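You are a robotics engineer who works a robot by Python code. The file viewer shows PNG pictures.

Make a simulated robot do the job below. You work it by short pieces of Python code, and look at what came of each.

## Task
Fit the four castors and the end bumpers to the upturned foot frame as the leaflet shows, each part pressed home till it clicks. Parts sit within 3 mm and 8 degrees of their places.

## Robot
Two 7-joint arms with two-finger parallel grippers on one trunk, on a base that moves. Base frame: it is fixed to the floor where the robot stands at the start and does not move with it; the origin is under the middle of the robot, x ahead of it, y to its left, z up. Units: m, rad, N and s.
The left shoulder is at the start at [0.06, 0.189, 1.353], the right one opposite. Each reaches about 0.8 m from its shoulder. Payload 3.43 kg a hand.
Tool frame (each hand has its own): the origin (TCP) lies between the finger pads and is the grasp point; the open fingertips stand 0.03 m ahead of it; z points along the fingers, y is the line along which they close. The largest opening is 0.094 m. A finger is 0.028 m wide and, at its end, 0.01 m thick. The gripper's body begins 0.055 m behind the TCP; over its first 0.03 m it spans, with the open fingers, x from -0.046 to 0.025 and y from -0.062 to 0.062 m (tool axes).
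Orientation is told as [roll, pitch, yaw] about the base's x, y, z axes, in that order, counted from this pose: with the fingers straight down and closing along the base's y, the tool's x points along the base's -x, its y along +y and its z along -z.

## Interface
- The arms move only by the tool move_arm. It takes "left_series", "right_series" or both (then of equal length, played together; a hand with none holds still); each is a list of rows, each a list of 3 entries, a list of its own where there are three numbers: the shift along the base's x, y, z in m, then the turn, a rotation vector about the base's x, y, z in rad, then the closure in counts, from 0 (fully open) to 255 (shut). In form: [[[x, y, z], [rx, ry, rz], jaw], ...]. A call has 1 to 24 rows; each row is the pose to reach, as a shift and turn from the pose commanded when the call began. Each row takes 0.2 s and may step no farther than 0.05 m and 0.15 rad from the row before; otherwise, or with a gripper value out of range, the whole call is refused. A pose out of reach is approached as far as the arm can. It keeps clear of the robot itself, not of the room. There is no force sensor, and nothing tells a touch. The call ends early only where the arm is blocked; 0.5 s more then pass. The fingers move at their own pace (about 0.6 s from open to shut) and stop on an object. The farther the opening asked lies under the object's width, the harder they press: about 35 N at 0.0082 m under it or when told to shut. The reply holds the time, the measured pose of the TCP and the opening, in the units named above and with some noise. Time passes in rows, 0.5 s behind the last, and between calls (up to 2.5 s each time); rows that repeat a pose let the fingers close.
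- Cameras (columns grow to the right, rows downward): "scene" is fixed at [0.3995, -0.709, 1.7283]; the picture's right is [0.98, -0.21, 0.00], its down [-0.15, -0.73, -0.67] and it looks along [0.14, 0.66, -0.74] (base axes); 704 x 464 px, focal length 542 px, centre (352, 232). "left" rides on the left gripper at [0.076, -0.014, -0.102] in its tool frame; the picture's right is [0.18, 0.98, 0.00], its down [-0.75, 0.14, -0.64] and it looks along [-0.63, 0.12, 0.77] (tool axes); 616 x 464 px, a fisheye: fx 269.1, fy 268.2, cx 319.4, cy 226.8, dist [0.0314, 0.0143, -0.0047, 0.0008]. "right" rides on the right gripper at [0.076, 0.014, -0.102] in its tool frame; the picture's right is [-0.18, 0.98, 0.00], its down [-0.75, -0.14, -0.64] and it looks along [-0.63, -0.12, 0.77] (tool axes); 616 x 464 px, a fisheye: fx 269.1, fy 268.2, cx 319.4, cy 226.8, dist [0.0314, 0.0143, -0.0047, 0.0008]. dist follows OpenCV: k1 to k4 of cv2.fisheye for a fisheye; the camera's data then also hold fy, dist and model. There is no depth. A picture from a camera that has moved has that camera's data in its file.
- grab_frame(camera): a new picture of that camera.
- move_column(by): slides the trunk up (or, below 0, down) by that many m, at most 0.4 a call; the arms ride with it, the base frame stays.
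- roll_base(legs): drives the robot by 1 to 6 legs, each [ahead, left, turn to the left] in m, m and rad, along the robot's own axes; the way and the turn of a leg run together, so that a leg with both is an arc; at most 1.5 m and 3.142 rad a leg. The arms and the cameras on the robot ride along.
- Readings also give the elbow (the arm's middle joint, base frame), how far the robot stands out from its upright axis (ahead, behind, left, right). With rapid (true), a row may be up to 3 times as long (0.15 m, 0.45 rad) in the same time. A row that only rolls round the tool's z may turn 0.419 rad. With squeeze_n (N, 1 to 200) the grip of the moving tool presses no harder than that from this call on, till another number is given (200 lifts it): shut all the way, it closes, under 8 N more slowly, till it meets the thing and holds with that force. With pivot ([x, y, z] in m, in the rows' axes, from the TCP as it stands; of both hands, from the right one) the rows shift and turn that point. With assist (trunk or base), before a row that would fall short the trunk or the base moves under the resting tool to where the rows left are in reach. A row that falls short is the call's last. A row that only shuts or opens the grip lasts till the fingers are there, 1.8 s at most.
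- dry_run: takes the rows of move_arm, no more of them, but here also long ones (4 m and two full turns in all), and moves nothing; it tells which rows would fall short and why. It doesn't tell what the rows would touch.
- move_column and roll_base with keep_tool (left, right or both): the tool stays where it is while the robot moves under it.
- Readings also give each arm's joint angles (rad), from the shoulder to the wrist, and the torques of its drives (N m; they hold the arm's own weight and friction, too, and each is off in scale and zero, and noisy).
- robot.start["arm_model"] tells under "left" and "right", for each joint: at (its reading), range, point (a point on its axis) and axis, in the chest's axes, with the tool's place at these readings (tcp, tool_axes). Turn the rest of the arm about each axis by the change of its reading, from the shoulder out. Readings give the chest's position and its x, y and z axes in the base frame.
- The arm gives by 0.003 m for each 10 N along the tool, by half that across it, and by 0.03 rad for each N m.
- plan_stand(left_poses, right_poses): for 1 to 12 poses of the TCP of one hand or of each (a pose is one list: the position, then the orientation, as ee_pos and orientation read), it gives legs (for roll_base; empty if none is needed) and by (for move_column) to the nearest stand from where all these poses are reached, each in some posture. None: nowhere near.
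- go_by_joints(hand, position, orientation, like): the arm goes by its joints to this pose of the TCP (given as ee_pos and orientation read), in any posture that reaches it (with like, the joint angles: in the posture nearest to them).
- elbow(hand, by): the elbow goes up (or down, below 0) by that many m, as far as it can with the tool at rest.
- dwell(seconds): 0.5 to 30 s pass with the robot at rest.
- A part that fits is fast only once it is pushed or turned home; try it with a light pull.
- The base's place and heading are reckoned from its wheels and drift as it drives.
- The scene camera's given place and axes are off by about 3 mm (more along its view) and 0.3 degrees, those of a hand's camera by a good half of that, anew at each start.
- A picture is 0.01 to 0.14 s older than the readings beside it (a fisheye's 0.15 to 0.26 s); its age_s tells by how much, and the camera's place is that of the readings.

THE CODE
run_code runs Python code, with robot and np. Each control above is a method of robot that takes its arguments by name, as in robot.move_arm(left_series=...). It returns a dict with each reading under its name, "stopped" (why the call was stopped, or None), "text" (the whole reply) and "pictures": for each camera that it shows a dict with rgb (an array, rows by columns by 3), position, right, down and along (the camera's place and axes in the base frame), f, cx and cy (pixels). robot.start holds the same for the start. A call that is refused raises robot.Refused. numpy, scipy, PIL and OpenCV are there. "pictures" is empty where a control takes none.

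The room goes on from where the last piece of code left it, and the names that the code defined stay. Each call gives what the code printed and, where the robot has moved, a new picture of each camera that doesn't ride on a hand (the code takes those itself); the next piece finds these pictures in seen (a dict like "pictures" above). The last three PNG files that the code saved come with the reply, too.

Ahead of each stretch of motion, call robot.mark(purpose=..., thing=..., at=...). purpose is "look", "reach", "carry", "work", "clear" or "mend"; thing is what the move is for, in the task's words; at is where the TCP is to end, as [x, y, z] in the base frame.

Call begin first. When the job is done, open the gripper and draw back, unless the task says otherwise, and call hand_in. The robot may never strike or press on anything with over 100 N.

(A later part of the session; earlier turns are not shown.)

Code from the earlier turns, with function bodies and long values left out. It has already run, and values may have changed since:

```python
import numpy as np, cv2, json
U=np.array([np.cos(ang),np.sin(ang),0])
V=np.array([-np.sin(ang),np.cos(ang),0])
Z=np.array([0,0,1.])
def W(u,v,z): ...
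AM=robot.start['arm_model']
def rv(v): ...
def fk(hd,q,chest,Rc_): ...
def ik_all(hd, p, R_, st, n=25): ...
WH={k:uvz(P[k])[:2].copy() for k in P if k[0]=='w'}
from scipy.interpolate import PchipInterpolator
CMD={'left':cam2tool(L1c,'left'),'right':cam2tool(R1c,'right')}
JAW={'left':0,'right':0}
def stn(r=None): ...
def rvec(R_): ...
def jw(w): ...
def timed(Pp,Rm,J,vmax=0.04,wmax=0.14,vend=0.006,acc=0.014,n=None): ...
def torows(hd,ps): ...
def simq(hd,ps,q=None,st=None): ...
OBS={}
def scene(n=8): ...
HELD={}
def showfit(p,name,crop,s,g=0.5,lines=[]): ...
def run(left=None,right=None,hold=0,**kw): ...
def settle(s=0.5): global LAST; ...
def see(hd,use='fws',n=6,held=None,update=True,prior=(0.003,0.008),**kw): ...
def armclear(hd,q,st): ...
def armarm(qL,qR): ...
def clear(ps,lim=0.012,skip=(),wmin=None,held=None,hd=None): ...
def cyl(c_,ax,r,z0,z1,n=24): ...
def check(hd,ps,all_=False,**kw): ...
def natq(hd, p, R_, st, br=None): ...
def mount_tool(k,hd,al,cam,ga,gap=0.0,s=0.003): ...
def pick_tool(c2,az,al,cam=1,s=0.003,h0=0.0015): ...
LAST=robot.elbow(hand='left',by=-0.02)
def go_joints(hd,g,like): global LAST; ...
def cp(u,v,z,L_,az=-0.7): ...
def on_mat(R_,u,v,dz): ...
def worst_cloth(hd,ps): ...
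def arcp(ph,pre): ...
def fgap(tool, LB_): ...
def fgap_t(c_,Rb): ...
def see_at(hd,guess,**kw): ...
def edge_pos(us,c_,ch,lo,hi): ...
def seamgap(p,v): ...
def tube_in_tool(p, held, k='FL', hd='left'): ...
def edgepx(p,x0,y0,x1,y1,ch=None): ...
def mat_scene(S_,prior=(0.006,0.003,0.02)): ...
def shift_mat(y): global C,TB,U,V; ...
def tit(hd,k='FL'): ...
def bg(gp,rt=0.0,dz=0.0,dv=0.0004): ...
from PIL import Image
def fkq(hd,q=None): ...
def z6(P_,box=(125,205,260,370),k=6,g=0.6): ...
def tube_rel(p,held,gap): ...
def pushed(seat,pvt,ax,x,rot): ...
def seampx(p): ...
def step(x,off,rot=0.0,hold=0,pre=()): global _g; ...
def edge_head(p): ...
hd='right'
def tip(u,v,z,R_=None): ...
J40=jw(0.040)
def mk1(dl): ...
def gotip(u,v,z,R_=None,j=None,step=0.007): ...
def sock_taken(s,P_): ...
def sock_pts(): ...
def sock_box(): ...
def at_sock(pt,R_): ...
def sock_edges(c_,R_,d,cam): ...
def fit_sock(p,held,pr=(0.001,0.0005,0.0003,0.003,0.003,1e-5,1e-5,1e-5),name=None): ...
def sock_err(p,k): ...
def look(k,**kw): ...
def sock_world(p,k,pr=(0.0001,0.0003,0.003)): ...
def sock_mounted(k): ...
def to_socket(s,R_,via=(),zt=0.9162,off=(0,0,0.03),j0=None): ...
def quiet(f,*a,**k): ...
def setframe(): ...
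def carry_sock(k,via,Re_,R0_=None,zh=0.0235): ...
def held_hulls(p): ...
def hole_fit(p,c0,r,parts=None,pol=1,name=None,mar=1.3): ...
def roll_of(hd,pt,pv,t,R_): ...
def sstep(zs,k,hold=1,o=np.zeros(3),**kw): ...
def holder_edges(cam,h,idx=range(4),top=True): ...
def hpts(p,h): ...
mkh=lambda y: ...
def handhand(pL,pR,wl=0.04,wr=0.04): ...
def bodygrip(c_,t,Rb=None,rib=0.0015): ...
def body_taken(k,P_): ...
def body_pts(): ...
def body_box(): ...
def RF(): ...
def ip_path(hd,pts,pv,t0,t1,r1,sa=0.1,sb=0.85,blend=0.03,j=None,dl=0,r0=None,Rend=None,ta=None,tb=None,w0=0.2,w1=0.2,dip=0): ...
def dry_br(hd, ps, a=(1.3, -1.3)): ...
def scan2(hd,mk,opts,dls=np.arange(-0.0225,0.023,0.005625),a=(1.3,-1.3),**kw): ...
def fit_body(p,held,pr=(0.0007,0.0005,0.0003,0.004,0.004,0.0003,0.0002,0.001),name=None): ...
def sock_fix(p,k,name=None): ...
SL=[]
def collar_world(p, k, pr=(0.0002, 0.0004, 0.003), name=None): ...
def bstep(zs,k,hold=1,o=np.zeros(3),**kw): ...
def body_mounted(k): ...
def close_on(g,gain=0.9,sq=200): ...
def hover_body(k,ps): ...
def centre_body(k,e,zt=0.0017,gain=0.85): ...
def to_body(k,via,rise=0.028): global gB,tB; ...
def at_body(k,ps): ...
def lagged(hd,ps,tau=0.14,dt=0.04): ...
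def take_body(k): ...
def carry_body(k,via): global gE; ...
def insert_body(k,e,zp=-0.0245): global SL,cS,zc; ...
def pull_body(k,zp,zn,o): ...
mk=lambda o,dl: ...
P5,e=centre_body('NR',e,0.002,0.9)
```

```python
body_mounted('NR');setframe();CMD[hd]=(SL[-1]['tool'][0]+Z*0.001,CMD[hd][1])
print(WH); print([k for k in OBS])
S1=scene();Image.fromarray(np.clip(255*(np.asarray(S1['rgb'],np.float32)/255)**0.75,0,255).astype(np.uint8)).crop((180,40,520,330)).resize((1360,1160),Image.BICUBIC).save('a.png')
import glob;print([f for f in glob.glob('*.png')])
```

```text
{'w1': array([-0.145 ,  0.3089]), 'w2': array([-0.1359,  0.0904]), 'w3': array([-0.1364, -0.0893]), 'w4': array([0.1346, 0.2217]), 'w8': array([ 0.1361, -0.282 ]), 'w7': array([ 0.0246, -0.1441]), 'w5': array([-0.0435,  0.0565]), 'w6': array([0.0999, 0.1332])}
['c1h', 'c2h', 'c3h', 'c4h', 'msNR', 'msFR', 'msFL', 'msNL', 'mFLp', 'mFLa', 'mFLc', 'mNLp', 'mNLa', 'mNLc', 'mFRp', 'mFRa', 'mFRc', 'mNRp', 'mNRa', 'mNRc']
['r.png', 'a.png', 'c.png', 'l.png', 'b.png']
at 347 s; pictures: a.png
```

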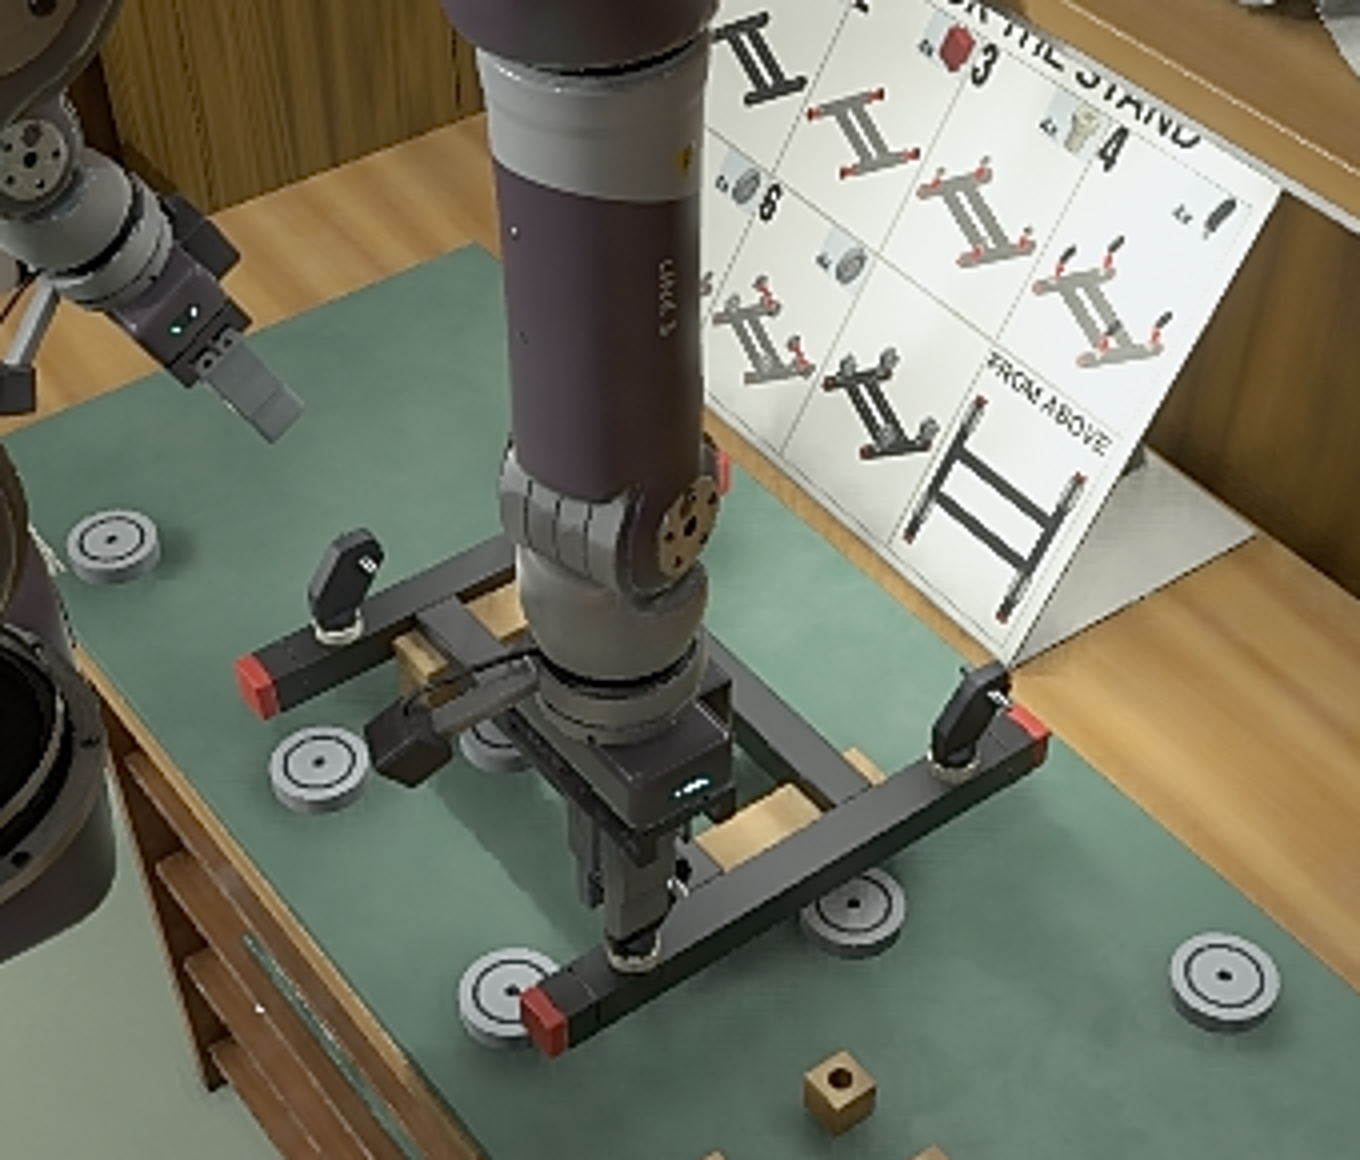

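```python
st=stn();AL=35
def wheel_pts(hd_,held=None):
    c_,R_=held or HELD[hd_];return np.r_[cyl(c_,R_[:,2],0.025,0,0.012,28),cyl(c_,R_[:,2],0.014,0,0.012,12)]
def rep3(nm,hd_,g,w=0.05,**kw):
    o=[t for t in ik_all(hd_,*g,st) if t[1][5]<0]
    if not o: print(nm,hd_[0],'NONE');return None
    q=natq(hd_,*g,st,-1);cl=armclear(hd_,q,st);wc=min(min(armclear(hd_,t[1],st).values()) for t in o)
    print(nm,hd_[0],'ph %d..%d mg %.2f'%(min(t[2] for t in o),max(t[2] for t in o),max(t[0] for t in o)),'q',np.round(q,1),{k:round(v*1e3) for k,v in cl.items() if v<0.05},'worst %.0f'%(wc*1e3),clear([(*g,jw(w))],hd=hd_,lim=0.01,**kw));return q
for nm,hd_,azs in(('w1','left',(30,45,60,75,90)),('w2','left',(30,45,60,75,90)),('w3','right',(-30,-45,-60,-75,-90)),('w8','right',(-30,0,30,60)),('w4','left',(30,0,-30,-60))):
    for az in azs: rep3('%s az%d'%(nm,az),hd_,pick_tool(WH[nm],az,AL,-1),0.062,skip=(nm,'mat'))
for k in('NL','NR','FR','FL'):
    for ga in(15,25,35,45):
        qs=[rep3('%s ga%d'%(k,ga),h_,mount_tool(k,h_,AL,-1,ga),0.05,skip=('m%sa'%k,)) for h_ in('left','right')]
        if qs[0] is not None and qs[1] is not None: print('     arm-arm %.3f'%armarm(*qs))
```

```text
w1 az30 l ph 205..232 mg 0.69 q [ 0.1  1.1  1.   1.8  0.3 -1.3  0.3] {'chest': 30} worst 30 {}
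w1 az45 l ph 200..227 mg 0.76 q [-0.1  1.1  0.9  1.8  0.5 -1.1  0.6] {'chest': 50} worst 50 {}
w1 az60 l ph 195..220 mg 0.77 q [-0.2  1.1  0.8  1.8  0.8 -0.9  0.7] {} worst 64 {}
w1 az75 l ph 187..212 mg 0.84 q [-0.3  1.1  0.8  1.7  1.  -0.7  0.7] {} worst 63 {}
w1 az90 l ph 180..205 mg 0.87 q [-0.2  1.1  0.7  1.7  1.3 -0.6  0.6] {} worst 59 {'cam-mNLp': (7.8, 0)}
w2 az30 l ph 177..202 mg 0.89 q [-1.   1.1  0.7  1.7  1.2 -0.7  0.5] {'chest': 38} worst 29 {'fing-t1': (1.8, 0), 'fing-bNL': (-3.5, 0)}
w2 az45 l ph 170..195 mg 0.95 q [-1.   1.1  0.7  1.5  1.6 -0.6  0.3] {} worst 36 {'fing-t1': (9.2, 0), 'fing-bNL': (1.4, 0)}
w2 az60 l ph 162..190 mg 0.95 q [-1.   1.1  0.6  1.5  1.9 -0.6  0.1] {} worst 46 {'fing-bNL': (7.1, 0)}
w2 az75 l ph 155..182 mg 0.68 q [-0.9  1.2  0.5  1.4  2.2 -0.6  0. ] {} worst 54 {}
w2 az90 l ph 150..177 mg 0.39 q [-0.9  1.2  0.5  1.3  2.5 -0.7 -0.1] {} worst 65 {}
w3 az-30 r ph 192..220 mg 0.76 q [-0.8  1.1  0.8  1.8  0.8 -0.9  0.7] {'chest': 38} worst 38 {'fing-t-1': (2.0, 0), 'fing-bNR': (-2.9, 0)}
w3 az-45 r ph 187..212 mg 0.85 q [-0.8  1.1  0.8  1.7  1.  -0.7  0.7] {} worst 58 {'fing-t-1': (9.8, 0), 'fing-bNR': (1.8, 0)}
w3 az-60 r ph 180..205 mg 0.85 q [-0.8  1.   0.8  1.6  1.4 -0.6  0.5] {} worst 79 {'fing-bNR': (7.8, 0)}
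w3 az-75 r ph 172..197 mg 0.95 q [-0.7  1.1  0.7  1.6  1.7 -0.5  0.4] {} worst 90 {}
w3 az-90 r ph 167..192 mg 0.87 q [-0.7  1.1  0.6  1.5  2.1 -0.5  0.2] {} worst 106 {}
w8 az-30 r ph 145..170 mg 1.01 q [ 0.2  1.2  0.6  1.1  0.5 -0.4 -0.2] {} worst 103 {}
w8 az0 r ph 145..170 mg 1.00 q [ 0.4  1.2  0.5  1.1 -0.6 -0.4  0.2] {} worst 119 {}
w8 az30 r ph 140..160 mg 0.84 q [ 0.5  1.4  0.3  1.  -1.6 -0.5  0.7] {} worst 124 {}
w8 az60 r ph 127..142 mg 0.55 q [ 0.5  1.6  0.2  0.6 -2.3 -0.9  1. ] {} worst 114 {}
w4 az30 l ph 145..170 mg 1.02 q [-0.2  1.2  0.6  1.1  1.1 -0.4 -0.4] {} worst 36 {'body-msFL': (9.2, 0), 'body-mFLp': (-1.6, 0), 'body-mFLa': (1.0, 0), 'body-mFLc': (6.7, 0), 'cam-t1': (-9.8, 0), 'cam-x1': (5.9, 0), 'cam-c1': (5.1, 0)}
w4 az0 l ph 147..175 mg 1.05 q [-0.   1.2  0.6  1.2  0.1 -0.4 -0. ] {} worst 37 {}
w4 az-30 l ph 145..170 mg 1.02 q [ 0.1  1.3  0.5  1.2 -0.9 -0.5  0.3] {'cloth': 45} worst 37 {}
w4 az-60 l ph 137..157 mg 0.88 q [ 0.2  1.4  0.4  0.9 -1.9 -0.6  0.8] {'cloth': 41} worst 33 {}
NL ga15 l ph 172..195 mg 0.49 q [ 0.4  1.   0.7  1.6 -1.6 -1.   2.6] {} worst 72 {'fing-mNLp': (1.8, 0)}
NL ga15 r ph 172..197 mg 0.49 q [-0.2  1.   0.7  1.6 -1.  -1.1  2.6] {} worst 58 {'fing-mNLp': (2.2, 0)}
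     arm-arm 0.015
NL ga25 l ph 175..200 mg 0.74 q [ 0.4  1.   0.8  1.6 -1.6 -1.   2.4] {} worst 73 {'fing-mNLp': (1.8, 0), 'fing-mNLc': (9.8, 0)}
NL ga25 r ph 177..202 mg 0.69 q [-0.3  1.   0.8  1.6 -0.9 -1.2  2.4] {} worst 58 {'fing-mNLp': (2.2, 0)}
     arm-arm 0.015
NL ga35 l ph 177..205 mg 0.92 q [ 0.4  1.1  0.7  1.6 -1.5 -1.1  2.1] {} worst 73 {'fing-msNL': (8.5, 0), 'fing-mNLp': (1.8, 0), 'fing-mNLc': (6.7, 0)}
NL ga35 r ph 182..207 mg 0.72 q [-0.3  1.1  0.8  1.7 -0.8 -1.3  2.2] {} worst 57 {'fing-msNL': (8.8, 0), 'fing-mNLp': (2.2, 0), 'fing-mNLc': (7.0, 0)}
     arm-arm 0.015
NL ga45 l ph 182..207 mg 0.83 q [ 0.5  1.1  0.8  1.6 -1.4 -1.2  1.9] {} worst 82 {'fing-msNL': (5.3, 0), 'fing-mNLp': (1.8, 0), 'fing-mNLc': (3.1, 0)}
NL ga45 r ph 185..210 mg 0.60 q [-0.3  1.1  0.8  1.6 -0.7 -1.4  2. ] {} worst 65 {'fing-msNL': (5.6, 0), 'fing-mNLp': (2.2, 0), 'fing-mNLc': (3.5, 0)}
     arm-arm 0.015
NR ga15 l ph 170..190 mg 0.32 q [-0.6  1.   0.6  1.5 -0.8 -1.   2.7] {} worst 97 {'fing-mNRp': (1.8, 0)}
NR ga15 r ph 170..185 mg 0.27 q [ 0.7  1.   0.7  1.4 -2.  -1.   2.8] {} worst 172 {'fing-mNRp': (2.2, 0)}
     arm-arm 0.015
NR ga25 l ph 167..195 mg 0.53 q [-0.6  1.   0.7  1.5 -0.6 -1.1  2.5] {} worst 99 {'fing-mNRp': (1.8, 0), 'fing-mNRc': (9.8, 0)}
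NR ga25 r ph 162..190 mg 0.53 q [ 0.7  1.1  0.6  1.5 -1.9 -1.   2.5] {} worst 124 {'fing-mNRp': (2.2, 0)}
     arm-arm 0.015
NR ga35 l ph 172..197 mg 0.70 q [-0.6  1.   0.8  1.5 -0.5 -1.2  2.3] {} worst 107 {'fing-msNR': (8.4, 0), 'fing-mNRp': (1.8, 0), 'fing-mNRc': (6.4, 0)}
NR ga35 r ph 167..192 mg 0.76 q [ 0.7  1.1  0.6  1.5 -1.9 -1.   2.3] {} worst 126 {'fing-msNR': (8.6, 0), 'fing-mNRp': (2.2, 0), 'fing-mNRc': (6.7, 0)}
     arm-arm 0.015
NR ga45 l ph 175..200 mg 0.69 q [-0.7  1.1  0.8  1.5 -0.4 -1.4  2.2] {} worst 96 {'fing-msNR': (5.2, 0), 'fing-mNRp': (1.8, 0), 'fing-mNRc': (2.9, 0)}
NR ga45 r ph 170..195 mg 0.90 q [ 0.8  1.2  0.6  1.5 -1.8 -1.1  2.1] {} worst 121 {'fing-msNR': (5.5, 0), 'fing-mNRp': (2.2, 0), 'fing-mNRc': (3.2, 0)}
     arm-arm 0.015
FR ga15 l ph 135..152 mg 0.36 q [-0.3  1.4  0.3  0.9 -1.5 -0.8 -2.8] {'cloth': 39} worst 32 {'fing-mFRp': (2.3, 0)}
FR ga15 r ph 132..147 mg 0.30 q [ 0.4  1.4  0.4  0.7 -2.1 -1.2 -2.8] {} worst 94 {'fing-mFRp': (1.7, 0)}
     arm-arm 0.015
FR ga25 l ph 137..147 mg 0.18 q [-0.4  1.2  0.8  0.6 -1.3 -0.8 -3. ] {} worst 68 {'fing-mFRp': (2.3, 0)}
FR ga25 r ph 135..142 mg 0.12 q [ 0.4  1.3  0.8  0.4 -2.  -1.2 -3. ] {} worst 124 {'fing-mFRp': (1.7, 0), 'fing-mFRc': (9.7, 0)}
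     arm-arm 0.015
FR ga35 l ph 150..160 mg 0.24 q [-0.4  1.3  0.5  1.  -1.  -0.8  2.8] {} worst 53 {'fing-msFR': (8.7, 0), 'fing-mFRp': (2.3, 0), 'fing-mFRc': (6.7, 0)}
FR ga35 r ph 150..157 mg 0.14 q [ 0.5  1.4  0.4  0.9 -1.8 -1.2  2.9] {} worst 118 {'fing-msFR': (8.3, 0), 'fing-mFRp': (1.7, 0), 'fing-mFRc': (6.3, 0)}
     arm-arm 0.015
FR ga45 l ph 142..165 mg 0.50 q [-0.4  1.3  0.6  0.9 -0.9 -0.9  2.5] {} worst 57 {'fing-msFR': (5.6, 0), 'fing-mFRp': (2.3, 0), 'fing-mFRc': (3.4, 0)}
FR ga45 r ph 140..160 mg 0.37 q [ 0.5  1.4  0.5  0.9 -1.7 -1.2  2.7] {} worst 132 {'fing-msFR': (5.1, 0), 'fing-mFRp': (1.7, 0), 'fing-mFRc': (2.8, 0)}
     arm-arm 0.015
FL ga15 l ph 137..155 mg 0.28 q [ 0.2  1.3  0.5  0.9 -1.9 -1.1 -2.9] {'cloth': 35} worst 28 {'fing-mFLp': (2.3, 0)}
FL ga15 r ph 137..157 mg 0.29 q [-0.1  1.3  0.4  1.  -1.6 -0.9 -2.9] {'cloth': 33} worst 26 {'fing-mFLp': (1.7, 0)}
     arm-arm 0.015
FL ga25 l ph 140..145 mg 0.08 q [ 0.2  1.1  1.1  0.3 -1.9 -1.1 -3. ] {} worst 78 {'fing-mFLp': (2.3, 0)}
FL ga25 r ph 140..162 mg 0.13 q [-0.1  1.4  0.2  1.3 -1.3 -0.9  3. ] {'cloth': 32} worst 32 {'fing-mFLp': (1.7, 0), 'fing-mFLc': (9.7, 0)}
     arm-arm 0.015
FL ga35 l ph 152..165 mg 0.27 q [ 0.2  1.3  0.4  1.1 -1.6 -1.1  2.8] {'cloth': 48} worst 40 {'fing-msFL': (8.9, 0), 'fing-mFLp': (2.3, 0), 'fing-mFLc': (7.1, 0)}
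FL ga35 r ph 152..167 mg 0.34 q [-0.2  1.2  0.6  1.  -1.2 -0.9  2.8] {} worst 35 {'fing-msFL': (8.4, 0), 'fing-mFLp': (1.7, 0), 'fing-mFLc': (6.6, 0)}
     arm-arm 0.015
FL ga45 l ph 145..167 mg 0.51 q [ 0.3  1.3  0.5  1.1 -1.5 -1.1  2.5] {} worst 51 {'fing-msFL': (5.7, 0), 'fing-mFLp': (2.3, 0), 'fing-mFLc': (3.6, 0)}
FL ga45 r ph 147..170 mg 0.58 q [-0.2  1.3  0.5  1.1 -1.  -1.   2.5] {} worst 46 {'fing-msFL': (5.1, 0), 'fing-mFLp': (1.7, 0), 'fing-mFLc': (3.0, 0)}
     arm-arm 0.015
at 347 s; pictures: none, as the robot has not moved
```

```python
for nm,hd_,azs in(('w1','left',(45,60,75,90)),('w2','left',(60,75,90)),('w3','right',(-45,-60,-75,-90)),('w8','right',(-30,0,15,30,45)),('w4','left',(0,-15,-30,-45,-60))):
    for az in azs: rep3('%s az%d'%(nm,az),hd_,pick_tool(WH[nm],az,AL,1),0.062,skip=(nm,'mat'))
for nm,hd_,az in(('w7','right',90),('w7','right',70),('w6','left',-90),('w6','left',-70)):
    for al,s,dv in((18,0.03,0),(AL,0.003,0.03)):
        c2=WH[nm]+np.array([0,-np.sign(az)*dv]);rep3('%s az%d al%d'%(nm,az,al),hd_,pick_tool(c2,az,al,1,s),0.062,skip=(nm,'mat'))
for h_ in('left','right'):
    for az in(-40,-20,0,20,40): rep3('w5out az%d'%az,h_,pick_tool((-0.09,0.02),az,AL,1),0.062,skip=('w5','w2','w3','mat'))
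for k in('NL','NR','FR','FL'):
    for ga in(0,15,30):
        qs=[rep3('%s ga%d'%(k,ga),h_,mount_tool(k,h_,AL,1,ga),0.05,skip=('m%sa'%k,)) for h_ in('left','right')]
        if qs[0] is not None and qs[1] is not None: print('     arm-arm %.3f'%armarm(*qs))
```

```text
w1 az45 l ph 200..227 mg 0.47 q [-0.1  1.1  0.9  1.8  0.5 -1.1 -2.6] {'chest': 50} worst 50 {}
w1 az60 l ph 195..220 mg 0.60 q [-0.2  1.1  0.8  1.8  0.8 -0.9 -2.4] {} worst 64 {}
w1 az75 l ph 187..212 mg 0.64 q [-0.3  1.1  0.8  1.7  1.  -0.7 -2.5] {} worst 63 {}
w1 az90 l ph 185..205 mg 0.59 q [-0.2  1.1  0.7  1.7  1.3 -0.6 -2.5] {} worst 59 {}
w2 az60 l ph 162..190 mg 0.16 q [-1.   1.1  0.6  1.5  1.9 -0.6 -3. ] {} worst 46 {'fing-bNL': (7.1, 0)}
w2 az75 l ph 155..172 mg 0.18 q [-0.9  1.   1.   1.1  2.4 -0.7  3. ] {} worst 54 {}
w2 az90 l ph 150..170 mg 0.19 q [-0.9  1.   0.9  1.1  2.6 -0.8  3. ] {} worst 65 {}
w3 az-45 r ph 187..212 mg 0.62 q [-0.8  1.1  0.8  1.7  1.  -0.7 -2.5] {} worst 58 {'fing-t-1': (9.8, 0), 'fing-bNR': (1.8, 0)}
w3 az-60 r ph 185..205 mg 0.56 q [-0.8  1.   0.8  1.6  1.4 -0.6 -2.6] {} worst 84 {'fing-bNR': (7.8, 0)}
w3 az-75 r ph 172..197 mg 0.42 q [-0.7  1.1  0.7  1.6  1.7 -0.5 -2.8] {} worst 90 {}
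w3 az-90 r ph 167..192 mg 0.23 q [-0.7  1.1  0.6  1.5  2.1 -0.5 -2.9] {} worst 106 {}
w8 az-30 r ph 145..167 mg 0.47 q [ 0.2  1.2  0.6  1.1  0.5 -0.4  2.9] {} worst 109 {}
w8 az0 r ph 145..170 mg 0.50 q [ 0.4  1.2  0.5  1.1 -0.6 -0.4 -2.9] {} worst 119 {}
w8 az15 r ph 142..165 mg 0.66 q [ 0.4  1.3  0.4  1.1 -1.1 -0.4 -2.7] {} worst 125 {}
w8 az30 r ph 140..160 mg 0.70 q [ 0.5  1.4  0.3  1.  -1.6 -0.5 -2.4] {} worst 124 {}
w8 az45 r ph 135..152 mg 0.74 q [ 0.5  1.5  0.3  0.9 -2.  -0.7 -2.2] {} worst 119 {}
w4 az0 l ph 147..150 mg 0.08 q [-0.   0.9  1.5  0.2  0.3 -0.1  2.9] {} worst 114 {}
w4 az-15 l ph 147..167 mg 0.39 q [ 0.   1.1  0.7  1.1 -0.5 -0.4 -3. ] {} worst 58 {}
w4 az-30 l ph 145..170 mg 0.54 q [ 0.1  1.3  0.5  1.2 -0.9 -0.5 -2.8] {'cloth': 45} worst 37 {}
w4 az-45 l ph 142..165 mg 0.66 q [ 0.2  1.3  0.4  1.1 -1.4 -0.5 -2.6] {'cloth': 42} worst 33 {}
w4 az-60 l ph 137..157 mg 0.70 q [ 0.2  1.4  0.4  0.9 -1.9 -0.6 -2.4] {'cloth': 41} worst 33 {}
w7 az90 al18 r ph 142..167 mg 0.47 q [ 0.2  1.1  0.5  1.2 -2.4 -0.4 -2.5] {} worst 106 {}
w7 az90 al35 r ph 142..165 mg 0.44 q [ 0.4  1.3  0.6  1.  -2.3 -0.8 -2.7] {} worst 116 {}
w7 az70 al18 r ph 147..175 mg 0.61 q [ 0.2  1.   0.7  1.3 -2.  -0.3 -2.6] {} worst 120 {'fing-t-1': (-3.3, 0)}
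w7 az70 al35 r ph 147..172 mg 0.47 q [ 0.4  1.2  0.5  1.2 -1.9 -0.6 -2.9] {} worst 132 {'fing-t-1': (5.6, 0)}
w6 az-90 al18 l ph 135..152 mg 0.34 q [-0.   1.3  0.5  0.9 -2.6 -0.6 -2. ] {'cloth': 20} worst 13 {'fing-t1': (1.7, 0), 'fing-bFL': (1.7, 0), 'body-mFLa': (4.9, 0)}
w6 az-90 al35 l ph 135..152 mg 0.60 q [ 0.1  1.4  0.4  0.8 -2.3 -0.8 -2.4] {'cloth': 33} worst 24 {'fing-t1': (8.0, 0), 'fing-bFL': (8.0, 0)}
w6 az-70 al18 l ph 137..160 mg 0.65 q [-0.   1.2  0.5  1.1 -2.3 -0.4 -2. ] {'cloth': 27} worst 19 {'fing-t1': (-10.8, 0), 'fing-x1': (8.3, 0), 'fing-c1': (7.1, 0), 'body-mFLa': (9.1, 0)}
w6 az-70 al35 l ph 140..162 mg 0.61 q [ 0.1  1.3  0.5  1.  -1.8 -0.6 -2.5] {'cloth': 40} worst 31 {'fing-t1': (-2.5, 0), 'fing-w4': (7.8, 0)}
w5out az-40 l NONE
w5out az-20 l ph 195..205 mg 0.09 q [-0.8  1.1  0.8  1.6  0.3 -0.9 -3. ] {} worst 75 {'fing-x-1': (6.3, 0)}
w5out az0 l ph 172..197 mg 0.20 q [-1.   1.1  0.7  1.6  0.8 -0.8 -2.9] {} worst 48 {}
w5out az20 l ph 162..190 mg 0.17 q [-1.   1.1  0.6  1.5  1.3 -0.6 -3. ] {} worst 38 {'fing-x-1': (6.3, 0)}
w5out az40 l ph 152..175 mg 0.33 q [-1.   1.1  0.7  1.3  1.8 -0.6  3. ] {} worst 38 {'fing-x-1': (-3.7, 0)}
w5out az-40 r ph 165..190 mg 0.16 q [-0.9  1.1  0.7  1.5  1.5 -0.6 -3. ] {} worst 61 {'fing-x-1': (-3.7, 0)}
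w5out az-20 r ph 175..200 mg 0.34 q [-0.9  1.   0.8  1.5  1.  -0.7 -2.8] {} worst 59 {'fing-x-1': (6.3, 0)}
w5out az0 r ph 187..207 mg 0.27 q [-0.8  1.   0.8  1.6  0.6 -0.9 -2.8] {} worst 67 {}
w5out az20 r ph 205..212 mg 0.03 q [-0.6  1.1  0.8  1.7  0.2 -1.  -3. ] {} worst 75 {'fing-x-1': (6.3, 0)}
w5out az40 r ph 207..212 mg 0.02 q [-0.4  1.1  0.7  1.8 -0.2 -1.1  3. ] {} worst 79 {'fing-x-1': (-3.7, 0)}
NL ga0 l ph 162..190 mg 0.98 q [ 0.3  1.1  0.6  1.6 -1.8 -0.9 -0.1] {} worst 62 {'fing-mNLp': (1.8, 0)}
NL ga0 r ph 165..192 mg 0.93 q [-0.2  1.   0.7  1.5 -1.3 -1.  -0.1] {} worst 49 {'fing-mNLp': (2.2, 0)}
     arm-arm 0.015
NL ga15 l ph 170..195 mg 0.96 q [ 0.4  1.   0.7  1.6 -1.6 -1.  -0.5] {} worst 72 {'fing-mNLp': (1.8, 0)}
NL ga15 r ph 172..197 mg 0.92 q [-0.2  1.   0.7  1.6 -1.  -1.1 -0.5] {} worst 58 {'fing-mNLp': (2.2, 0)}
     arm-arm 0.015
NL ga30 l ph 177..202 mg 0.89 q [ 0.4  1.   0.8  1.6 -1.5 -1.  -0.9] {} worst 73 {'fing-msNL': (10.0, 0), 'fing-mNLp': (1.8, 0), 'fing-mNLc': (8.4, 0)}
NL ga30 r ph 180..205 mg 0.77 q [-0.3  1.   0.8  1.6 -0.8 -1.2 -0.9] {} worst 58 {'fing-mNLp': (2.2, 0), 'fing-mNLc': (8.7, 0)}
     arm-arm 0.015
NR ga0 l ph 157..185 mg 1.03 q [-0.5  1.1  0.6  1.5 -1.1 -1.  -0. ] {} worst 85 {'fing-mNRp': (1.8, 0)}
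NR ga0 r ph 152..180 mg 0.67 q [ 0.6  1.   0.7  1.4 -2.2 -1.   0.1] {} worst 125 {'fing-mNRp': (2.2, 0)}
     arm-arm 0.015
NR ga15 l ph 165..190 mg 0.96 q [-0.6  1.   0.6  1.5 -0.8 -1.  -0.4] {} worst 97 {'fing-mNRp': (1.8, 0)}
NR ga15 r ph 160..185 mg 0.84 q [ 0.7  1.   0.7  1.4 -2.  -1.  -0.3] {} worst 132 {'fing-mNRp': (2.2, 0)}
     arm-arm 0.015
NR ga30 l ph 170..195 mg 0.82 q [-0.6  1.1  0.7  1.6 -0.6 -1.2 -0.7] {} worst 109 {'fing-msNR': (9.8, 0), 'fing-mNRp': (1.8, 0), 'fing-mNRc': (8.1, 0)}
NR ga30 r ph 165..190 mg 0.97 q [ 0.7  1.1  0.7  1.5 -1.9 -1.  -0.7] {} worst 125 {'fing-mNRp': (2.2, 0), 'fing-mNRc': (8.4, 0)}
     arm-arm 0.015
FR ga0 l ph 127..142 mg 0.60 q [-0.3  1.5  0.3  0.6 -1.8 -0.9  0.9] {'cloth': 39} worst 31 {'fing-mFRp': (2.3, 0)}
FR ga0 r ph 125..137 mg 0.61 q [ 0.4  1.6  0.2  0.6 -2.3 -1.4  0.7] {} worst 82 {'fing-mFRp': (1.7, 0)}
     arm-arm 0.015
FR ga15 l ph 135..152 mg 0.77 q [-0.3  1.4  0.3  0.9 -1.5 -0.8  0.3] {'cloth': 39} worst 32 {'fing-mFRp': (2.3, 0)}
FR ga15 r ph 132..147 mg 0.69 q [ 0.4  1.4  0.4  0.7 -2.1 -1.2  0.3] {} worst 94 {'fing-mFRp': (1.7, 0)}
     arm-arm 0.015
FR ga30 l ph 137..160 mg 0.87 q [-0.4  1.3  0.5  0.9 -1.1 -0.8 -0.2] {} worst 43 {'fing-mFRp': (2.3, 0), 'fing-mFRc': (8.5, 0)}
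FR ga30 r ph 137..155 mg 0.84 q [ 0.4  1.4  0.4  0.9 -1.9 -1.2 -0.1] {} worst 112 {'fing-msFR': (9.7, 0), 'fing-mFRp': (1.7, 0), 'fing-mFRc': (7.9, 0)}
     arm-arm 0.015
FL ga0 l ph 132..147 mg 0.73 q [ 0.2  1.4  0.4  0.8 -2.1 -1.2  0.6] {'cloth': 27} worst 20 {'fing-mFLp': (2.3, 0)}
FL ga0 r ph 132..150 mg 0.80 q [-0.1  1.4  0.3  0.8 -1.8 -1.   0.7] {'cloth': 26} worst 19 {'fing-mFLp': (1.7, 0)}
     arm-arm 0.015
FL ga15 l ph 137..155 mg 0.85 q [ 0.2  1.3  0.5  0.9 -1.9 -1.1  0.2] {'cloth': 35} worst 28 {'fing-mFLp': (2.3, 0)}
FL ga15 r ph 137..157 mg 0.90 q [-0.1  1.3  0.4  1.  -1.6 -0.9  0.2] {'cloth': 33} worst 26 {'fing-mFLp': (1.7, 0)}
     arm-arm 0.015
FL ga30 l ph 140..162 mg 0.92 q [ 0.2  1.3  0.5  1.  -1.7 -1.1 -0.2] {'cloth': 46} worst 38 {'fing-mFLp': (2.3, 0), 'fing-mFLc': (8.8, 0)}
FL ga30 r ph 142..165 mg 0.94 q [-0.1  1.3  0.4  1.1 -1.3 -0.9 -0.3] {'cloth': 43} worst 34 {'fing-msFL': (9.9, 0), 'fing-mFLp': (1.7, 0), 'fing-mFLc': (8.3, 0)}
     arm-arm 0.015
at 347 s; pictures: none, as the robot has not moved
```

```python
for az in(50,55,60,75,90,105): rep3('w2 az%d'%az,'right',pick_tool(WH['w2'],az,AL,1),0.06,skip=('w2','mat'))
for az in(45,50,55): rep3('w2 az%d'%az,'left',pick_tool(WH['w2'],az,AL,1),0.058,skip=('w2','mat'))
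for az in(-45,-60,-75,-90,-105): rep3('w3 az%d'%az,'left',pick_tool(WH['w3'],az,AL,1),0.06,skip=('w3','mat'))
for c2 in((-0.10,0.03),(-0.115,0.0)):
  for h_ in('left','right'):
    for az in(-70,-50,-30,0,30,50,70): rep3('w5out %s az%d'%(c2,az),h_,pick_tool(c2,az,AL,1),0.06,skip=('w5','w2','w3','mat'))
```

```text
w2 az50 r NONE
w2 az55 r ph 207..212 mg 0.02 q [-0.7  1.2  0.6  1.9 -0.2 -1.1  3. ] {} worst 75 {'fing-bNL': (4.0, 0)}
w2 az60 r ph 195..210 mg 0.09 q [-0.6  1.   0.8  1.7 -0.3 -1.   3. ] {} worst 84 {'fing-bNL': (6.3, 0)}
w2 az75 r ph 187..207 mg 0.27 q [-0.5  1.1  0.7  1.7 -0.6 -0.9  2.8] {} worst 84 {}
w2 az90 r ph 175..200 mg 0.31 q [-0.4  1.1  0.7  1.6 -0.9 -0.8  2.8] {} worst 77 {}
w2 az105 r ph 167..192 mg 0.22 q [-0.4  1.1  0.7  1.5 -1.3 -0.6  2.9] {} worst 74 {'fing-t1': (4.6, 0)}
w2 az45 l ph 170..195 mg 0.32 q [-1.   1.1  0.7  1.5  1.6 -0.6 -2.8] {} worst 36 {'fing-t1': (7.8, 0), 'fing-bNL': (-0.0, 0)}
w2 az50 l ph 167..192 mg 0.25 q [-1.   1.1  0.7  1.5  1.7 -0.6 -2.9] {} worst 39 {'fing-bNL': (1.8, 0)}
w2 az55 l ph 165..192 mg 0.25 q [-1.   1.1  0.7  1.4  1.8 -0.6 -3. ] {} worst 42 {'fing-bNL': (3.3, 0)}
w3 az-45 l NONE
w3 az-60 l NONE
w3 az-75 l ph 167..195 mg 0.05 q [-0.8  1.3  0.3  1.8 -0.4 -0.8  3. ] {} worst 79 {}
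w3 az-90 l ph 162..190 mg 0.18 q [-0.7  1.2  0.4  1.6 -0.7 -0.7  3. ] {} worst 93 {}
w3 az-105 l ph 157..175 mg 0.33 q [-0.7  1.   0.9  1.2 -1.3 -0.6 -3. ] {} worst 105 {'fing-t-1': (5.6, 0)}
w5out (-0.1, 0.03) az-70 l ph 187..202 mg 0.23 q [-0.4  1.1  0.7  1.7 -0.6 -0.8  2.8] {} worst 72 {'fing-c1': (7.2, 0), 'fing-x-1': (-4.4, 0), 'body-t1': (6.1, 0), 'body-msNL': (7.1, 0), 'body-mNLp': (-4.7, 0), 'body-mNLa': (-1.4, 0), 'body-mNLc': (6.7, 0)}
w5out (-0.1, 0.03) az-50 l ph 200..207 mg 0.04 q [-0.5  1.   0.9  1.6 -0.2 -0.9  3. ] {} worst 99 {'fing-c1': (8.8, 0), 'fing-x-1': (1.9, 0), 'body-msNL': (9.0, 0), 'body-mNLp': (3.8, 0), 'body-mNLc': (7.8, 0)}
w5out (-0.1, 0.03) az-30 l NONE
w5out (-0.1, 0.03) az0 l ph 187..200 mg 0.24 q [-1.   1.1  0.7  1.6  0.7 -0.8 -2.8] {} worst 57 {}
w5out (-0.1, 0.03) az30 l ph 162..187 mg 0.23 q [-1.   1.2  0.5  1.6  1.4 -0.6 -3. ] {} worst 39 {}
w5out (-0.1, 0.03) az50 l ph 150..172 mg 0.34 q [-1.   1.1  0.7  1.2  2.1 -0.7  2.9] {} worst 36 {'fing-x-1': (1.9, 0)}
w5out (-0.1, 0.03) az70 l ph 145..170 mg 0.33 q [-1.   1.2  0.5  1.2  2.4 -0.8  2.9] {} worst 52 {'fing-x-1': (-4.4, 0)}
w5out (-0.1, 0.03) az-70 r ph 147..172 mg 0.29 q [-0.9  1.2  0.6  1.3  2.3 -0.7  3. ] {} worst 54 {'fing-c1': (7.2, 0), 'fing-x-1': (-4.4, 0), 'body-t1': (6.1, 0), 'body-msNL': (7.1, 0), 'body-mNLp': (-4.7, 0), 'body-mNLa': (-1.4, 0), 'body-mNLc': (6.7, 0)}
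w5out (-0.1, 0.03) az-50 r ph 157..185 mg 0.25 q [-1.   1.3  0.2  1.7  1.7 -0.6 -3. ] {} worst 50 {'fing-c1': (8.8, 0), 'fing-x-1': (1.9, 0), 'body-msNL': (9.0, 0), 'body-mNLp': (3.8, 0), 'body-mNLc': (7.8, 0)}
w5out (-0.1, 0.03) az-30 r ph 170..195 mg 0.29 q [-1.   1.1  0.6  1.6  1.3 -0.6 -2.8] {} worst 50 {}
w5out (-0.1, 0.03) az0 r ph 187..207 mg 0.30 q [-0.9  1.   0.8  1.6  0.6 -0.9 -2.8] {} worst 57 {}
w5out (-0.1, 0.03) az30 r NONE
w5out (-0.1, 0.03) az50 r ph 192..212 mg 0.15 q [-0.4  1.1  0.8  1.7 -0.3 -1.   2.9] {} worst 72 {'fing-x-1': (1.9, 0)}
w5out (-0.1, 0.03) az70 r ph 187..205 mg 0.33 q [-0.2  1.1  0.7  1.7 -0.7 -0.8  2.7] {} worst 57 {'fing-x-1': (-4.4, 0)}
w5out (-0.115, 0.0) az-70 l ph 190..202 mg 0.18 q [-0.5  1.1  0.7  1.7 -0.5 -0.9  2.9] {} worst 93 {}
w5out (-0.115, 0.0) az-50 l NONE
w5out (-0.115, 0.0) az-30 l ph 200..207 mg 0.04 q [-0.9  1.1  0.8  1.7  0.3 -0.9 -3. ] {} worst 59 {}
w5out (-0.115, 0.0) az0 l ph 172..197 mg 0.24 q [-1.1  1.1  0.6  1.6  0.9 -0.7 -2.9] {'chest': 42} worst 25 {}
w5out (-0.115, 0.0) az30 l ph 157..185 mg 0.28 q [-1.1  1.   0.9  1.2  1.8 -0.6  3. ] {'chest': 47} worst 20 {}
w5out (-0.115, 0.0) az50 l ph 147..172 mg 0.35 q [-1.1  1.2  0.6  1.2  2.2 -0.7  2.9] {} worst 24 {}
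w5out (-0.115, 0.0) az70 l ph 142..167 mg 0.29 q [-1.   1.2  0.5  1.1  2.5 -0.8  2.8] {} worst 40 {}
w5out (-0.115, 0.0) az-70 r ph 157..172 mg 0.22 q [-0.9  0.9  1.   1.1  2.3 -0.7  3. ] {} worst 68 {}
w5out (-0.115, 0.0) az-50 r ph 167..192 mg 0.25 q [-0.9  1.1  0.6  1.5  1.6 -0.6 -2.9] {} worst 57 {}
w5out (-0.115, 0.0) az-30 r ph 185..202 mg 0.43 q [-1.   1.1  0.7  1.6  1.1 -0.7 -2.7] {} worst 59 {}
w5out (-0.115, 0.0) az0 r ph 190..215 mg 0.36 q [-0.8  1.1  0.8  1.8  0.5 -1.  -2.7] {'chest': 42} worst 42 {}
w5out (-0.115, 0.0) az30 r NONE
w5out (-0.115, 0.0) az50 r ph 192..217 mg 0.25 q [-0.3  1.1  0.8  1.8 -0.4 -1.1  2.8] {} worst 62 {}
w5out (-0.115, 0.0) az70 r ph 187..210 mg 0.45 q [-0.1  1.1  0.8  1.7 -0.8 -0.9  2.7] {} worst 58 {}
at 347 s; pictures: none, as the robot has not moved
```

```python
H0=0.002;J62=jw(0.062);PVW=np.array([-0.014,0,0.03])
def qnow(h_): return np.array(LAST[h_+'_joint angles'])
def qgoal(h_,g,q7=None):
    o=[t for t in ik_all(h_,*g,stn()) if t[1][5]<0 and (q7 is None or abs(t[1][6]-q7)<1.7)];rg=np.array(AM[h_]['range'])
    return min(o,key=lambda t:(1/(t[1]-rg[:,0]+0.05)+1/(rg[:,1]-t[1]+0.05))[[1,2,3,5,6]].sum())[1]
def jpath(h_,qs,ts,Rend,pts,pv,j=None,blend=0.025,start=None,sm=10):
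    # orientation along a joint-space curve through qs (at fractions ts); the pivot pv follows pts [(fraction, point)]
    p0,R0_=start or CMD[h_];n=240;s=np.linspace(0,1,n);st=stn();qs=np.array(qs)
    Q=np.stack([np.interp(s,ts,qs[:,i]) for i in range(7)],1);B=Q.copy()
    for i in range(n): k=min(sm,i,n-1-i);B[i]=Q[i-k:i+k+1].mean(0)
    Rs=np.array([fk(h_,q,*st)[1] for q in B]);e0=rvec(R0_@Rs[0].T);e1=rvec(Rend@Rs[-1].T);k=np.clip((s-ts[0])/(ts[-1]-ts[0]),0,1)
    Rs=np.array([rv(e0*(1-k[i])+e1*k[i])@Rs[i] for i in range(n)])
    f=PchipInterpolator([0]+[w[0] for w in pts],np.array([p0+R0_@pv]+[w[1] for w in pts]))
    J=np.full(n,JAW[h_]) if j is None else np.interp(s,*j)
    return f(s)-Rs@pv,Rs,J
def both(dL,dR,**kw):
    kw=dict(dict(vend=0.003,wmax=0.143,acc=0.011),**kw);n=max(len(timed(*d,**kw)) for d in(dL,dR));return timed(*dL,n=n,**kw),timed(*dR,n=n,**kw)
def pair_clear(pl,pr):
    a,b=simq('left',pl),simq('right',pr);aa=[armarm(x[0],y[0]) for x,y in zip(a,b)];i=int(np.argmin(aa))
    hh=[handhand(x[:2],y[:2],0.06,0.06) for x,y in zip(pl,pr)]
    print('arm-arm %.3f at %d, hand-hand %.3f'%(aa[i],i,min(hh)));return min(aa)
def corner(g): return g[0]+g[1]@PVW
GP={'left':pick_tool(WH['w1'],70,AL,1,h0=H0),'right':pick_tool(WH['w3'],-62,AL,1,h0=H0)}
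h_='right';q0=qnow(h_);q1=qgoal(h_,GP[h_],-2.6);qm=q0.copy();qm[4:]=[0,-0.3,-0.45];print(np.round(q0,2),np.round(q1,2))
c0=corner(CMD[h_]);cE=corner(GP[h_])
dR=jpath(h_,[q0,qm,q1],[0.05,0.25,0.93],GP[h_][1],[(0.05,c0+Z*0.022),(0.14,c0+Z*0.045-U*0.012),(0.55,W(-0.125,-0.085,1.01)),(0.86,cE+Z*0.045+V*0.006),(1,cE+Z*0.014)],PVW,j=([0,0.01,0.04,0.5,0.8,1],[jw(0.03),jw(0.036),J40,J40,J62,J62]))
h_='left';q0=qnow(h_);q1=qgoal(h_,GP[h_],-2.5);print(np.round(q0,2),np.round(q1,2));c0=corner(CMD[h_]);cE=corner(GP[h_])
dL=jpath(h_,[q0,q1],[0.0,0.93],GP[h_][1],[(0.5,W(-0.11,0.31,0.975)),(0.88,cE+Z*0.035),(1,cE+Z*0.014)],PVW,j=([0,0.5,0.8,1],[J40,J40,J62,J62]))
pl,pr=both(dL,dR)
check('left',pl,all_=True);check('right',pr,all_=True);pair_clear(pl,pr);print(clear(lagged('right',pr)[2:],hd='right'))
```

```text
[-0.03  0.46  0.97  1.71 -0.28  0.01  0.32] [-0.76  1.15  0.59  1.75  1.33 -0.61 -2.52]
[ 0.18  1.15  0.1   2.39 -0.07 -0.97 -0.07] [-0.26  1.16  0.67  1.84  0.89 -0.82 -2.39]
    [ 0.18  1.08  0.22  2.32 -0.06 -0.96 -0.11] 0.0 0.0
    [ 0.17  1.02  0.31  2.28 -0.03 -0.95 -0.21] 0.0 0.0
    [ 0.17  0.98  0.39  2.26  0.02 -0.95 -0.35] 0.0 0.0
    [ 0.16  0.95  0.45  2.24  0.06 -0.95 -0.49] 0.0 0.0
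    [ 0.15  0.92  0.5   2.22  0.11 -0.94 -0.63] 0.0 0.0
    [ 0.14  0.89  0.55  2.21  0.16 -0.94 -0.77] 0.0 0.0
    [ 0.12  0.87  0.58  2.19  0.21 -0.94 -0.91] 0.0 0.0
    [ 0.1   0.86  0.61  2.18  0.26 -0.94 -1.05] 0.0 0.0
    [ 0.08  0.85  0.64  2.17  0.32 -0.93 -1.19] 0.0 0.0
    [ 0.06  0.84  0.66  2.16  0.37 -0.93 -1.32] 0.0 0.0
    [ 0.03  0.84  0.67  2.15  0.43 -0.92 -1.45] 0.0 0.0
    [-0.01  0.86  0.69  2.13  0.49 -0.92 -1.58] 0.0 0.0
    [-0.05  0.88  0.69  2.11  0.55 -0.91 -1.7 ] 0.0 0.0
    [-0.1   0.91  0.7   2.09  0.61 -0.9  -1.82] 0.0 0.0
    [-0.15  0.95  0.69  2.06  0.68 -0.89 -1.94] 0.0 0.0
    [-0.19  0.99  0.68  2.03  0.74 -0.87 -2.07] 0.0 0.0
    [-0.23  1.04  0.66  2.    0.81 -0.85 -2.2 ] 0.0 0.0
    [-0.25  1.07  0.64  1.97  0.86 -0.84 -2.31] 0.0 0.0
    [-0.26  1.11  0.63  1.94  0.89 -0.83 -2.38] 0.0 0.0
    [-0.26  1.13  0.63  1.91  0.89 -0.83 -2.38] 0.0 0.0
left rows 20 q_end [-0.26  1.13  0.63  1.91  0.89 -0.83 -2.38] maxerr 0.0000 0.000 {} {'fing-w1': (8.0, 19)} | every row is in reach
    [-0.04  0.47  0.88  1.79 -0.27  0.    0.31] 0.0 0.0
    [-0.02  0.37  0.9   1.86 -0.31 -0.04  0.26] 0.0 0.0
    [-0.    0.16  1.11  1.84 -0.29 -0.08  0.11] 0.0 0.0
    [-0.01  0.03  1.27  1.81 -0.16 -0.16 -0.13] 0.0 0.0
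    [-0.03  0.03  1.28  1.88 -0.04 -0.31 -0.35] 0.0 0.0
    [-0.09  0.09  1.25  1.93  0.05 -0.42 -0.51] 0.0 0.0
    [-0.16  0.15  1.19  1.97  0.15 -0.46 -0.66] 0.0 0.0
    [-0.24  0.21  1.13  1.99  0.25 -0.48 -0.81] 0.0 0.0
    [-0.31  0.28  1.07  2.01  0.35 -0.5  -0.96] 0.0 0.0
    [-0.38  0.34  1.01  2.03  0.45 -0.51 -1.11] 0.0 0.0
    [-0.44  0.41  0.95  2.05  0.55 -0.52 -1.27] 0.0 0.0
    [-0.49  0.49  0.9   2.05  0.65 -0.54 -1.42] 0.0 0.0
    [-0.54  0.58  0.85  2.03  0.74 -0.55 -1.57] 0.0 0.0
    [-0.6   0.68  0.79  2.01  0.84 -0.56 -1.73] 0.0 0.0
    [-0.65  0.78  0.73  1.98  0.95 -0.57 -1.9 ] 0.0 0.0
    [-0.69  0.89  0.66  1.95  1.06 -0.58 -2.08] 0.0 0.0
    [-0.73  0.98  0.59  1.93  1.18 -0.58 -2.27] 0.0 0.0
    [-0.75  1.06  0.53  1.91  1.27 -0.59 -2.42] 0.0 0.0
    [-0.76  1.12  0.5   1.88  1.32 -0.61 -2.5 ] 0.0 0.0
    [-0.76  1.15  0.51  1.85  1.3  -0.61 -2.49] 0.0 0.0
right rows 20 q_end [-0.76  1.15  0.51  1.85  1.3  -0.61 -2.49] maxerr 0.0000 0.000 {} {'fing-mNRa': (6.8, 0), 'fing-bNR': (5.3, 19), 'fing-w3': (8.0, 19)} | every row is in reach
arm-arm -0.000 at 18, hand-hand 0.067
{'fing-mNRa': (5.2, 0), 'fing-bNR': (5.4, 51), 'fing-w3': (8.3, 51)}
at 347 s; pictures: scene
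```

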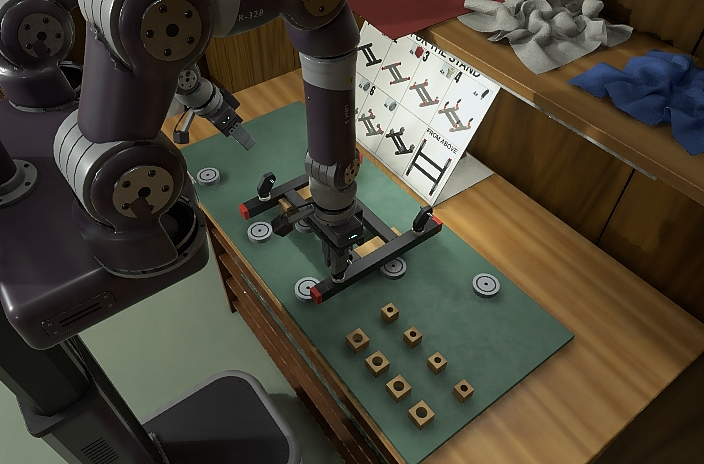

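```python
for al_ in(40,45,50,55,60):
    for ar in(-62,-70):
        gl,gr=pick_tool(WH['w1'],al_,AL,1,h0=H0),pick_tool(WH['w3'],ar,AL,1,h0=H0)
        ol=[t[1] for t in ik_all('left',*gl,stn()) if t[1][5]<0 and t[1][6]<0];orr=[t[1] for t in ik_all('right',*gr,stn()) if t[1][5]<0 and t[1][6]<0]
        a,b=qgoal('left',gl,-2.5),qgoal('right',gr,-2.6)
        print(al_,ar,'nat %.3f worst %.3f'%(armarm(a,b),min(armarm(x,y) for x in ol[::3] for y in orr[::3])),np.round(a,2),np.round(b,2),round(armclear('left',a,stn())['chest'],3))
```

```text
40 -62 nat 0.049 worst 0.048 [-0.07  1.23  0.73  1.92  0.44 -1.24 -2.62] [-0.76  1.15  0.59  1.75  1.33 -0.61 -2.52] 0.042
40 -70 nat 0.050 worst 0.042 [-0.07  1.23  0.73  1.92  0.44 -1.24 -2.62] [-0.74  1.19  0.5   1.76  1.5  -0.56 -2.59] 0.042
45 -62 nat 0.035 worst 0.036 [-0.13  1.19  0.77  1.88  0.52 -1.16 -2.55] [-0.76  1.15  0.59  1.75  1.33 -0.61 -2.52] 0.05
45 -70 nat 0.036 worst 0.028 [-0.13  1.19  0.77  1.88  0.52 -1.16 -2.55] [-0.74  1.19  0.5   1.76  1.5  -0.56 -2.59] 0.05
50 -62 nat 0.025 worst 0.025 [-0.17  1.16  0.79  1.85  0.6  -1.08 -2.5 ] [-0.76  1.15  0.59  1.75  1.33 -0.61 -2.52] 0.058
50 -70 nat 0.026 worst 0.017 [-0.17  1.16  0.79  1.85  0.6  -1.08 -2.5 ] [-0.74  1.19  0.5   1.76  1.5  -0.56 -2.59] 0.058
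55 -62 nat 0.017 worst 0.017 [-0.21  1.13  0.8   1.82  0.68 -1.   -2.46] [-0.76  1.15  0.59  1.75  1.33 -0.61 -2.52] 0.067
55 -70 nat 0.018 worst 0.008 [-0.21  1.13  0.8   1.82  0.68 -1.   -2.46] [-0.74  1.19  0.5   1.76  1.5  -0.56 -2.59] 0.067
60 -62 nat 0.012 worst 0.011 [-0.23  1.11  0.81  1.79  0.76 -0.93 -2.44] [-0.76  1.15  0.59  1.75  1.33 -0.61 -2.52] 0.076
60 -70 nat 0.013 worst 0.002 [-0.23  1.11  0.81  1.79  0.76 -0.93 -2.44] [-0.74  1.19  0.5   1.76  1.5  -0.56 -2.59] 0.076
at 347 s; pictures: none, as the robot has not moved
```

```python
def dry2(pl,pr):
    s=max(1,int(np.ceil(len(pl)/24)));return robot.dry_run(left_series=torows('left',pl[::-1][::s][::-1]),right_series=torows('right',pr[::-1][::s][::-1]))['text']
GP['left']=pick_tool(WH['w1'],43,AL,1,h0=H0)
h_='left';q0=qnow(h_);q1=qgoal(h_,GP[h_],-2.5);c0=corner(CMD[h_]);cE=corner(GP[h_])
dL=jpath(h_,[q0,q1],[0.0,0.93],GP[h_][1],[(0.5,W(-0.105,0.305,0.97)),(0.88,cE+Z*0.035),(1,cE+Z*0.014)],PVW,j=([0,0.5,0.8,1],[J40,J40,J62,J62]))
pl,pr=both(dL,dR)
ok=check('left',pl)&check('right',pr);aa=pair_clear(pl,pr);t=dry2(pl,pr);print(t[:200])
if ok and aa>0.03 and t.startswith('every'):
    robot.mark(purpose='reach',thing='castor wheels',at=list(map(float,GP['right'][0])))
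    run(left=pl,right=pr);settle(0.5)
    PL=see('left',prior=(0.004,0.012),update=False);PR=see('right',prior=(0.004,0.012),update=False)
    showfit(PL,'a.png',(120,40,520,340),3,g=0.7);showfit(PR,'b.png',(120,40,520,340),3,g=0.7)
```

```text
left rows 21 q_end [-0.12  1.1   0.84  1.9   0.49 -1.17 -2.59] maxerr 0.0000 0.000 {'chest': 0.045} {'fing-w1': (8.0, 20)} | every row is in reach
right rows 21 q_end [-0.76  1.15  0.51  1.85  1.3  -0.61 -2.49] maxerr 0.0000 0.000 {} {'fing-mNRa': (6.3, 0), 'fing-bNR': (5.3, 20), 'fing-w3': (8.0, 20)} | every row is in reach
arm-arm 0.035 at 19, hand-hand 0.108
every row is in reach
left t=352.0 uvz [-0.1507  0.2995  0.939 ] read-cmd mm [ 0.6 -3.5 -1.8] mrad [ 3. -3.  5.] w 0.0628 q [-0.14  1.4   0.41  2.14  0.49 -1.26 -2.51] chest z 1.3612
right t=352.0 uvz [-0.14   -0.0826  0.9396] read-cmd mm [ 0.5 -1.  -1.2] mrad [-5. -3.  3.] w 0.0615 q [-0.76  1.08  0.67  1.72  1.36 -0.61 -2.56] chest z 1.3612
  locate bot 19/27 top 55/57 w1 52/52 w1o 18/18 w4 40/40 w4b 10/16 w4o 29/29 w6 25/25 xbot 7/7 xtop 16/18 | med 0.16 sd [0.08 0.1  0.36 1.71 1.24 0.5 ] frame [-1.34 -0.25  2.5 ]
  seen-cmd mm [ 0.37 -2.71 -0.94] mrad [ 3. -6.  3.] | seen-read [-0.8  0.5  0.6] [-0. -2. -2.]
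  locate bot 33/48 hold 6/7 top 108/128 w3 51/52 w3o 20/20 xbot 35/36 xtop 93/118 | med 0.24 sd [0.08 0.08 0.22 0.73 1.14 1.97] frame [-0.46 -0.03  1.27]
  seen-cmd mm [-0.15  0.61 -1.98] mrad [-6. -6. -1.] | seen-read [-0.8  1.8 -1. ] [-3. -5. -2.]
at 353 s; pictures: scene, a.png, b.png
```

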